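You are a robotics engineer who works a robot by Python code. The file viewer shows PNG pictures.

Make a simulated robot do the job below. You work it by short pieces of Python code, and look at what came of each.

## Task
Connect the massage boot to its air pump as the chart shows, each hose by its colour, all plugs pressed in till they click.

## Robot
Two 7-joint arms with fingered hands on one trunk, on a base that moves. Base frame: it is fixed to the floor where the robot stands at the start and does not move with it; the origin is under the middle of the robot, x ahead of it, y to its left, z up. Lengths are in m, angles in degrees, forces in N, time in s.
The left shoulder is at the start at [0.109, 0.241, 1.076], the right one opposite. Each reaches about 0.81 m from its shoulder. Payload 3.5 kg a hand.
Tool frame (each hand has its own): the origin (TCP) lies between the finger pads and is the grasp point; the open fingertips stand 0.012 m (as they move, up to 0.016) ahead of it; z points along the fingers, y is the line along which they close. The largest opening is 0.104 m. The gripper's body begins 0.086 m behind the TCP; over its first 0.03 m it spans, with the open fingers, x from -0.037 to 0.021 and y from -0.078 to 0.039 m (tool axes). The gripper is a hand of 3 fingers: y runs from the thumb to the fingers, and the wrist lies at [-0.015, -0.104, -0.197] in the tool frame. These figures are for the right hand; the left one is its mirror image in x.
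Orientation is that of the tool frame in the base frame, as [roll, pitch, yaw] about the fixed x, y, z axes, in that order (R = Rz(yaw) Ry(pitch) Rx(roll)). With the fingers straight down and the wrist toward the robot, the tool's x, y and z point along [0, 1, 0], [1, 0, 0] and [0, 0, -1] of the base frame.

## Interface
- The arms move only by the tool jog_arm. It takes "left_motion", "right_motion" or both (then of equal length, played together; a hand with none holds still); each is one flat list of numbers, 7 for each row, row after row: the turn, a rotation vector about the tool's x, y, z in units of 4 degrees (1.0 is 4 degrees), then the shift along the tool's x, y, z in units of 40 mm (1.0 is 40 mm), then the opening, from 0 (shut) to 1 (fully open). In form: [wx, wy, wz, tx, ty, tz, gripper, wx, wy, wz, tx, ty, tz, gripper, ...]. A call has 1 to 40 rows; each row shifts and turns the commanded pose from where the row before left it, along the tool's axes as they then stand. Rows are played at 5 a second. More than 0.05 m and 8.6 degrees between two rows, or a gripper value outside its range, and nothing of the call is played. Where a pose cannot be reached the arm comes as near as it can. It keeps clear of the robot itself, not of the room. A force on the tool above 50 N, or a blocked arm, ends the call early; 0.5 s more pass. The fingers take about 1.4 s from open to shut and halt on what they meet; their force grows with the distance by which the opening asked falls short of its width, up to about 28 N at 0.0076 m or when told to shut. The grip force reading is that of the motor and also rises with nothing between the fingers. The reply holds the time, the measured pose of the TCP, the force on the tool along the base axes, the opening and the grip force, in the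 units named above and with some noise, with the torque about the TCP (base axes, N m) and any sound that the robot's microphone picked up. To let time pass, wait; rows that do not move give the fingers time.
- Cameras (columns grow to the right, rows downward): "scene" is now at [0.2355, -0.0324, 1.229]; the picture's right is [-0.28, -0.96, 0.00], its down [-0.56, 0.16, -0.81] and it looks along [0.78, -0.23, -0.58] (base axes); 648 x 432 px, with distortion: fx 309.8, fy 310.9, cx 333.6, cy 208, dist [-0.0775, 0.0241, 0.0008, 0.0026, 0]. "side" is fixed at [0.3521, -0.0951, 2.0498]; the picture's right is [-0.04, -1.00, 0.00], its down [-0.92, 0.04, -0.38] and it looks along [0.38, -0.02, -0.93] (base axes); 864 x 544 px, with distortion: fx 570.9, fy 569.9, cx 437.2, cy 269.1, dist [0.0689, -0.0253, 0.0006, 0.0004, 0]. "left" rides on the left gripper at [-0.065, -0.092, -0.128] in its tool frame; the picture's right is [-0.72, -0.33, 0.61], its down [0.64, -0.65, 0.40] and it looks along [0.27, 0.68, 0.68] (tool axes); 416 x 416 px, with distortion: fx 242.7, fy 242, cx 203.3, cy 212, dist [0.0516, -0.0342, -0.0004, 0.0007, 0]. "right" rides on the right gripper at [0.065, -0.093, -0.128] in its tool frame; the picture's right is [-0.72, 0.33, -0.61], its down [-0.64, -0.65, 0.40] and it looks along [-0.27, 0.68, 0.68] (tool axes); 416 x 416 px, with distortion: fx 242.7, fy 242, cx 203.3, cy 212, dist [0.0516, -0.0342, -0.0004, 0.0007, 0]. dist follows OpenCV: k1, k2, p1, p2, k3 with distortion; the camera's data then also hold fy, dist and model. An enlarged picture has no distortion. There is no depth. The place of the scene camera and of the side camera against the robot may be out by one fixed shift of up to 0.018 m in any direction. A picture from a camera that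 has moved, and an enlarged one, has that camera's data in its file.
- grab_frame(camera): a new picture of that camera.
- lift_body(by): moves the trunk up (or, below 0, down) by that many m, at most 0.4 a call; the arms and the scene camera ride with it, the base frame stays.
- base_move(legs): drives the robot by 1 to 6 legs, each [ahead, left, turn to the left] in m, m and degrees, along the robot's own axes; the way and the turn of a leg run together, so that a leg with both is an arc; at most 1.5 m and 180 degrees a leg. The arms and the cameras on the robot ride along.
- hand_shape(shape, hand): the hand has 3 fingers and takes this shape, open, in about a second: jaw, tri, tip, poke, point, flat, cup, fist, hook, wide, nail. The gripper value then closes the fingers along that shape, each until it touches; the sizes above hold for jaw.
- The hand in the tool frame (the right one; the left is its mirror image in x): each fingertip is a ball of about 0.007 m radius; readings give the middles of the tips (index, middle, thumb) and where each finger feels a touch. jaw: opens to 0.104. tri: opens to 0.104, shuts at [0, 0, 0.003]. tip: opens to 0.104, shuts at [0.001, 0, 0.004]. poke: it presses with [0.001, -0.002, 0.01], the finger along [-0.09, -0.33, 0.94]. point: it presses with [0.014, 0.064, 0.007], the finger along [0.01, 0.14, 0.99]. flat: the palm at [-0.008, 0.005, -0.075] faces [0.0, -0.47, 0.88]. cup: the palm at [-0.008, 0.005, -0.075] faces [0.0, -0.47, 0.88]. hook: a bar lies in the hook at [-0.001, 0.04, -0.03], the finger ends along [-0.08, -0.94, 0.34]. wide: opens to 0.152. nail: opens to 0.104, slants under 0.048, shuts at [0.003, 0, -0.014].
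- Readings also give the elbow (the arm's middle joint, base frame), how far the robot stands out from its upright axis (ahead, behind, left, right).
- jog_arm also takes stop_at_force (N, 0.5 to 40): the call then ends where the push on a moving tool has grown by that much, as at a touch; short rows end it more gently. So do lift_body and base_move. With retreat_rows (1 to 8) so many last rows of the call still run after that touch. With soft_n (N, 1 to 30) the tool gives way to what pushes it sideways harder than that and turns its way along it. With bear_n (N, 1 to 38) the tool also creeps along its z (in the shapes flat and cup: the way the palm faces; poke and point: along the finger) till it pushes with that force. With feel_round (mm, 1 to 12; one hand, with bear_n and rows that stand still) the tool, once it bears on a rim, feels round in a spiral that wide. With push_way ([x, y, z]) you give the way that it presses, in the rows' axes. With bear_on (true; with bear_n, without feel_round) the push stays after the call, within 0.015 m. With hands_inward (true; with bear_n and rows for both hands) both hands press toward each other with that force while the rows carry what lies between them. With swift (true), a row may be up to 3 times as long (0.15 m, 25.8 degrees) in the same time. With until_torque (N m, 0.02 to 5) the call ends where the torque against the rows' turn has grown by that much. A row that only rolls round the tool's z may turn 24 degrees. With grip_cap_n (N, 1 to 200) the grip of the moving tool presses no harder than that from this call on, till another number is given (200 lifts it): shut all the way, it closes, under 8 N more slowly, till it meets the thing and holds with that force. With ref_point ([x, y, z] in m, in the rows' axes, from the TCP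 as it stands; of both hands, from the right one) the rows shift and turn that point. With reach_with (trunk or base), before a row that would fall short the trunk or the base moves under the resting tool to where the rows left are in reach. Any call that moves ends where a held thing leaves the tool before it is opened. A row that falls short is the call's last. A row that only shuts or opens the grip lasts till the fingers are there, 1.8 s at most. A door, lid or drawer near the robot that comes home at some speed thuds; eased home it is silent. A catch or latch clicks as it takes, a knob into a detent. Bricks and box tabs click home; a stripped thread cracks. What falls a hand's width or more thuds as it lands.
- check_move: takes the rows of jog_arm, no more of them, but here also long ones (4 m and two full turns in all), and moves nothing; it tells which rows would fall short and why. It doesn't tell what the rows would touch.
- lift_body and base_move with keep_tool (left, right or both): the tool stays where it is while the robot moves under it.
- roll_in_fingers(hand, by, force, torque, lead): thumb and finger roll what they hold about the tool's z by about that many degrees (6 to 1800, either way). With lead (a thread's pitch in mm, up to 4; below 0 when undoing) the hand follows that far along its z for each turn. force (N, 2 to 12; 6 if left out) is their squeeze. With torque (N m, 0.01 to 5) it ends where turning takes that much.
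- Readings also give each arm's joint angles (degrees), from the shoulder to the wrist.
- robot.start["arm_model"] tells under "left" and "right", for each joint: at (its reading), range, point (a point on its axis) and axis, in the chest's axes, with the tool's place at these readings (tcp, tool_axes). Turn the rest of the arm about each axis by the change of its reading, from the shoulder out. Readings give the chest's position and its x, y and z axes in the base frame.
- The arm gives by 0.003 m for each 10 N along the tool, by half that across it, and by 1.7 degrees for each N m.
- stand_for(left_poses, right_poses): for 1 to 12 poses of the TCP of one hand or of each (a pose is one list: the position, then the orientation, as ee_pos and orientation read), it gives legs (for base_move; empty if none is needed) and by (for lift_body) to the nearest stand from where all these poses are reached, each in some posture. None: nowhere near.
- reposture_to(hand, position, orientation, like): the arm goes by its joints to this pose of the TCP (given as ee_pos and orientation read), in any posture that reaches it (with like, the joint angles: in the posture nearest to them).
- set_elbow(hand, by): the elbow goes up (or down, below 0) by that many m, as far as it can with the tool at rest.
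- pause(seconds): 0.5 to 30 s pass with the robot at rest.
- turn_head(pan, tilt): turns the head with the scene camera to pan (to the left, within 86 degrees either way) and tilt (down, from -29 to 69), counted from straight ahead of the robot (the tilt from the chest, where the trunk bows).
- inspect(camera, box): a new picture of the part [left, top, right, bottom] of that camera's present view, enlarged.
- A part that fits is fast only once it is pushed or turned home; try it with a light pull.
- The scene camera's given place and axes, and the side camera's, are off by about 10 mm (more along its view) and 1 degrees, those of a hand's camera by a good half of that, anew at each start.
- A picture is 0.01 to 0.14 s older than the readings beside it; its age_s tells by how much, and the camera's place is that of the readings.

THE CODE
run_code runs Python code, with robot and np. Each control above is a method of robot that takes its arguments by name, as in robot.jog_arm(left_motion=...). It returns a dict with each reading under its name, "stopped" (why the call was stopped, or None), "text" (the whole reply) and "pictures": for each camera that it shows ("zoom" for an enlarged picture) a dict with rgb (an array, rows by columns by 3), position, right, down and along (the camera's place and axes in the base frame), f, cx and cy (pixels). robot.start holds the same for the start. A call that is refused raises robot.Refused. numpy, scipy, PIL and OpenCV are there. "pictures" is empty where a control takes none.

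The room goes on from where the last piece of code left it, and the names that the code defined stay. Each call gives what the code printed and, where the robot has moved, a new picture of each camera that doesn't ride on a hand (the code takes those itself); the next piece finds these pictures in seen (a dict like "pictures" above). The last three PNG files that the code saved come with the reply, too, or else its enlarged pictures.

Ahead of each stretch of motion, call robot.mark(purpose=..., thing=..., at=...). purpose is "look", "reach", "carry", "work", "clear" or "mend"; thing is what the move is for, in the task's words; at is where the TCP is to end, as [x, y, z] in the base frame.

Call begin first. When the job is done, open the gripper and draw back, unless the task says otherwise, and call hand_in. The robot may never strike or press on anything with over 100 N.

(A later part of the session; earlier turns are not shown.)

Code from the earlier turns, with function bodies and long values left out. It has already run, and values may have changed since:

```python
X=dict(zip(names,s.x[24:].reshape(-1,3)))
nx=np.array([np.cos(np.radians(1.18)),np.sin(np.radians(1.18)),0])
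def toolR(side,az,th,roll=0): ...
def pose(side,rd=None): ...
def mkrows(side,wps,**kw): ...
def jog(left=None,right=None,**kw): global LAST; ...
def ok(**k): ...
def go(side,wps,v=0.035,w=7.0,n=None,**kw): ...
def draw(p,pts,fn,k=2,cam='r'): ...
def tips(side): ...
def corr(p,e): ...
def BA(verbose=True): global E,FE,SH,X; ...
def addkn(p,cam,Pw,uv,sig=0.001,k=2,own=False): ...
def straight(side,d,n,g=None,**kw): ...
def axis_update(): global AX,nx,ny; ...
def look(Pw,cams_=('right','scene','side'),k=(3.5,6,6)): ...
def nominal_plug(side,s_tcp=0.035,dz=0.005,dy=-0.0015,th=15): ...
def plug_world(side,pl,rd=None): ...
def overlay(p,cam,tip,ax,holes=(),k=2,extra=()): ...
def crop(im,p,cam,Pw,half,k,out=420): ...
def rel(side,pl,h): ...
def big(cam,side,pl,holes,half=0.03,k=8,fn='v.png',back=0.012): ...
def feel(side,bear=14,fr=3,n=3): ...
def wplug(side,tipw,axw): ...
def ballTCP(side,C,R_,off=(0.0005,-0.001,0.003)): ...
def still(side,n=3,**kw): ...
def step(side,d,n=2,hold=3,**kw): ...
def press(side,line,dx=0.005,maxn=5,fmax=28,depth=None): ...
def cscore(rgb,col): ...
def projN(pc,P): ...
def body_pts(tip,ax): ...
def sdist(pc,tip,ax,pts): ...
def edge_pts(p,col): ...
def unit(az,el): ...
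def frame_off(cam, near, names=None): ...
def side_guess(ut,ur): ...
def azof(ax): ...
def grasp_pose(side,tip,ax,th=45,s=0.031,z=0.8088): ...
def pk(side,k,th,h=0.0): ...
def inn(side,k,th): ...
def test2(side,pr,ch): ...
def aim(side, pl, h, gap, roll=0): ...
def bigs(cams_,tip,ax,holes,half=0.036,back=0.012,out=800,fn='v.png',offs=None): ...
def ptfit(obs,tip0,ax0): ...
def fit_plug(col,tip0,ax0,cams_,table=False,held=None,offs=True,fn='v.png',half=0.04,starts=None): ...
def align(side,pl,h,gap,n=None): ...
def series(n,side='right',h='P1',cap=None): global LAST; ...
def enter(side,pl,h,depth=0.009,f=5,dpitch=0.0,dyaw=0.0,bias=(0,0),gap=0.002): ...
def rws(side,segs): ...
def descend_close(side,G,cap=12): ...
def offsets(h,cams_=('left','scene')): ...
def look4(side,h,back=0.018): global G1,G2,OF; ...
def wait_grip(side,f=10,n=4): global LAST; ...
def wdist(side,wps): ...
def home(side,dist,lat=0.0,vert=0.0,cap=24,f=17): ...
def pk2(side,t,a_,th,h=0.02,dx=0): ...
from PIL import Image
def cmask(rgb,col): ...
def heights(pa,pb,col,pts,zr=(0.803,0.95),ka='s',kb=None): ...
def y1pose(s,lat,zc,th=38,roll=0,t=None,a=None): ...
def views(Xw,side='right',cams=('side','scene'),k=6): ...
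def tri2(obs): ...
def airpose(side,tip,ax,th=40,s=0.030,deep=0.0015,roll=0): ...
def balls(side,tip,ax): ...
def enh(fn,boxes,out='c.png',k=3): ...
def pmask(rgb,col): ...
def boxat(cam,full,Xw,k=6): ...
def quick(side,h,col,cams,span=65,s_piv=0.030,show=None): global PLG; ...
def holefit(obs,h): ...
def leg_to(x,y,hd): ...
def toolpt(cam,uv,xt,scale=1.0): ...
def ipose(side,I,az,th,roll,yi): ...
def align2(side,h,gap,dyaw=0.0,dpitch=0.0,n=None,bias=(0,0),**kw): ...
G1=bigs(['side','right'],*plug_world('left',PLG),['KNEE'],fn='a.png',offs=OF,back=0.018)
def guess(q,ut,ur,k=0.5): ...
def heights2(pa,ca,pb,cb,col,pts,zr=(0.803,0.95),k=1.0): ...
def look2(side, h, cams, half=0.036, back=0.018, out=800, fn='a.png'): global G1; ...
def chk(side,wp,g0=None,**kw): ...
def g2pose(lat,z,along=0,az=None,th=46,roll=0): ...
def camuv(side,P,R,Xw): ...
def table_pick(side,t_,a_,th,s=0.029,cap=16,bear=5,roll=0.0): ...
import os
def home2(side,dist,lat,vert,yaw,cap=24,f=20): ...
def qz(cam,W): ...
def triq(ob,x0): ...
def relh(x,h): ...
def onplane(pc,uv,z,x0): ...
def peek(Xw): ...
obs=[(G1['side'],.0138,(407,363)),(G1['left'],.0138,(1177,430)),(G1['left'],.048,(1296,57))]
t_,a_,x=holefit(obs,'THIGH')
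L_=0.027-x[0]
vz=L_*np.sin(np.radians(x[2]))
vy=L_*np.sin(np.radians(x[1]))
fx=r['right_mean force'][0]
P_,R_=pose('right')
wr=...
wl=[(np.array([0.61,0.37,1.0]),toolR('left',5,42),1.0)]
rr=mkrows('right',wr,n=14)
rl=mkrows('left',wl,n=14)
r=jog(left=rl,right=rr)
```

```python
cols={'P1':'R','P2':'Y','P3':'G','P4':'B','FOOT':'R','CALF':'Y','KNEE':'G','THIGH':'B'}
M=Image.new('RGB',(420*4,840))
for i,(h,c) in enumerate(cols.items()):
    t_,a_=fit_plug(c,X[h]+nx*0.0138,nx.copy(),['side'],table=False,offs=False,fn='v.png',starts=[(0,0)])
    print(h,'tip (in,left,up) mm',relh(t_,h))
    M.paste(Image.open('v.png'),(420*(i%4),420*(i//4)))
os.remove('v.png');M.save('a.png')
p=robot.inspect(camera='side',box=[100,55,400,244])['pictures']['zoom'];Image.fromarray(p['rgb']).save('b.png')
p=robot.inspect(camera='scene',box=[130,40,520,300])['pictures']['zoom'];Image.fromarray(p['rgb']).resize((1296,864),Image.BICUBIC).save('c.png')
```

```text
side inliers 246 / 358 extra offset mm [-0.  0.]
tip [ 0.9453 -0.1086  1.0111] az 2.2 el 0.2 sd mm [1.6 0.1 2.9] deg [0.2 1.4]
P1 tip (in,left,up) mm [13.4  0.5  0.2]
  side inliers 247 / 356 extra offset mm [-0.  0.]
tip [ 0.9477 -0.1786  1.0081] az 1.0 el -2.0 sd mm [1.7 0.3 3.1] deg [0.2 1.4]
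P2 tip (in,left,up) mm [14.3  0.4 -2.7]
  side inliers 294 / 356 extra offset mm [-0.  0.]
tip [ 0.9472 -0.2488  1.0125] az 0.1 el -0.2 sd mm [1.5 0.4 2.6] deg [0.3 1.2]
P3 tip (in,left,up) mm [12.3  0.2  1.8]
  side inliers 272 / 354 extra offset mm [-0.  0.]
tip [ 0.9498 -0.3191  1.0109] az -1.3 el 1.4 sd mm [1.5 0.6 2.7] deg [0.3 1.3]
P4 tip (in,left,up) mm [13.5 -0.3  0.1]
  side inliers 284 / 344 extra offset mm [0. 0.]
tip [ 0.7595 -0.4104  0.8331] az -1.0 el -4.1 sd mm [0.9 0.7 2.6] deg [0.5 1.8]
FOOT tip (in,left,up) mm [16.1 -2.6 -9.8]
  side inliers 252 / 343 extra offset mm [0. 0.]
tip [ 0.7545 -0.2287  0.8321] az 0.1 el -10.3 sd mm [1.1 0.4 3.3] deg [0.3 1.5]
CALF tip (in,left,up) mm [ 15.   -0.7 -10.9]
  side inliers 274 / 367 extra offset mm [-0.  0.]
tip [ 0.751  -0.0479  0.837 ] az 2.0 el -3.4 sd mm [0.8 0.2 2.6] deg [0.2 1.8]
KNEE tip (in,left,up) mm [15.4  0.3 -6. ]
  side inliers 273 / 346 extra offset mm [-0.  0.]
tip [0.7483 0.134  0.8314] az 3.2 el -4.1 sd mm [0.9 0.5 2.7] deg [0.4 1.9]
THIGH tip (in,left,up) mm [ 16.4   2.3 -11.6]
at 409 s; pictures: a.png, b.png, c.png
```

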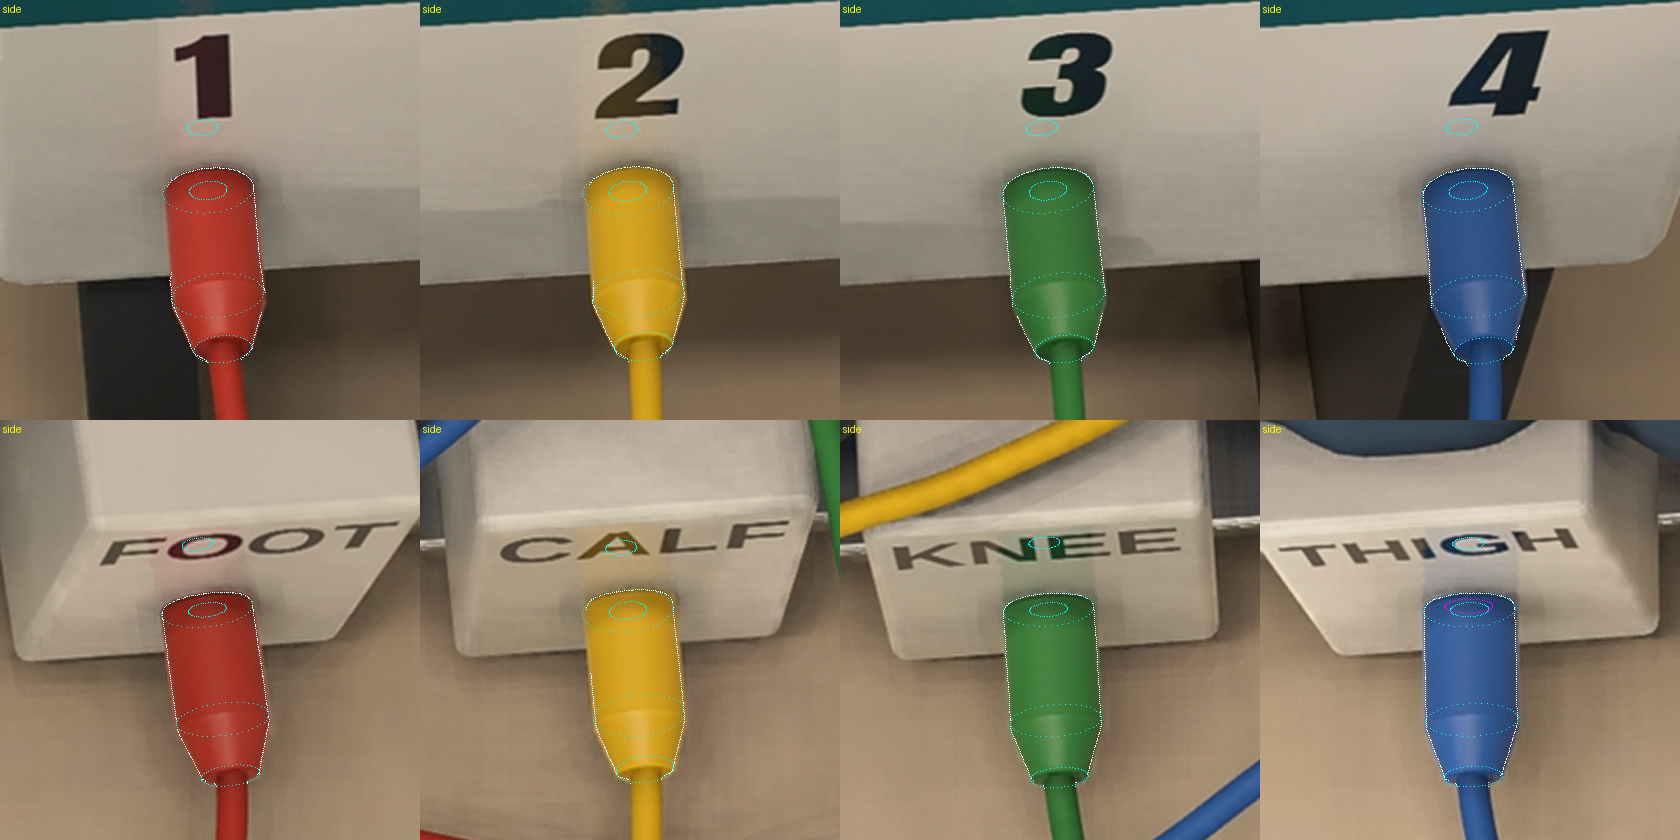

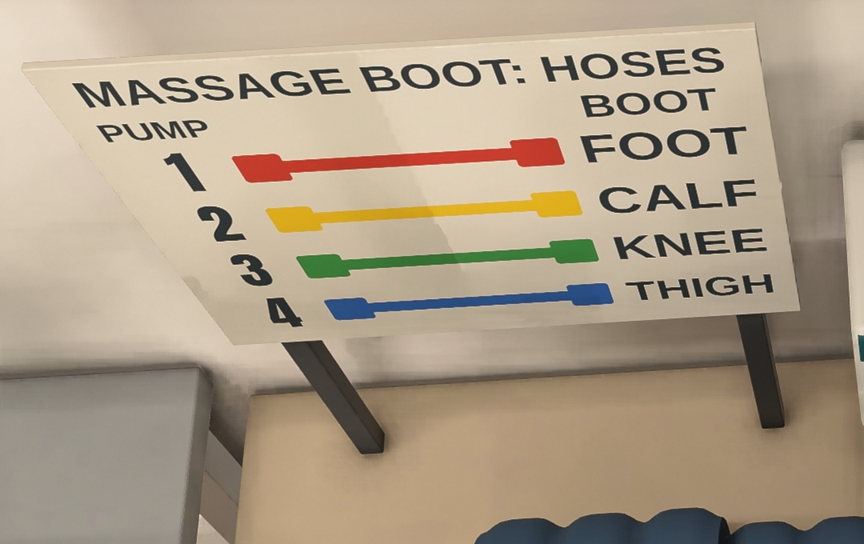

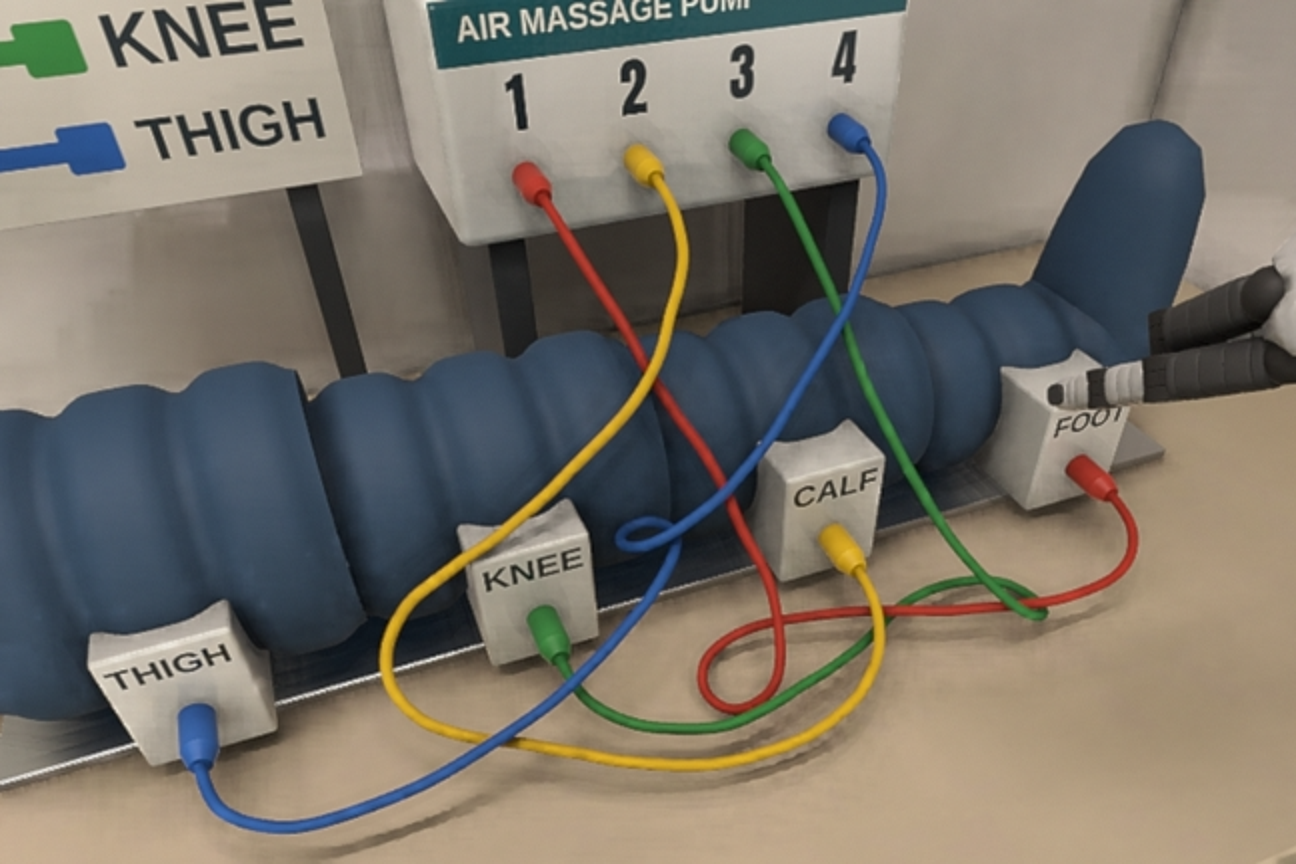

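Request:
hand_in()

```text
Handed in.
```

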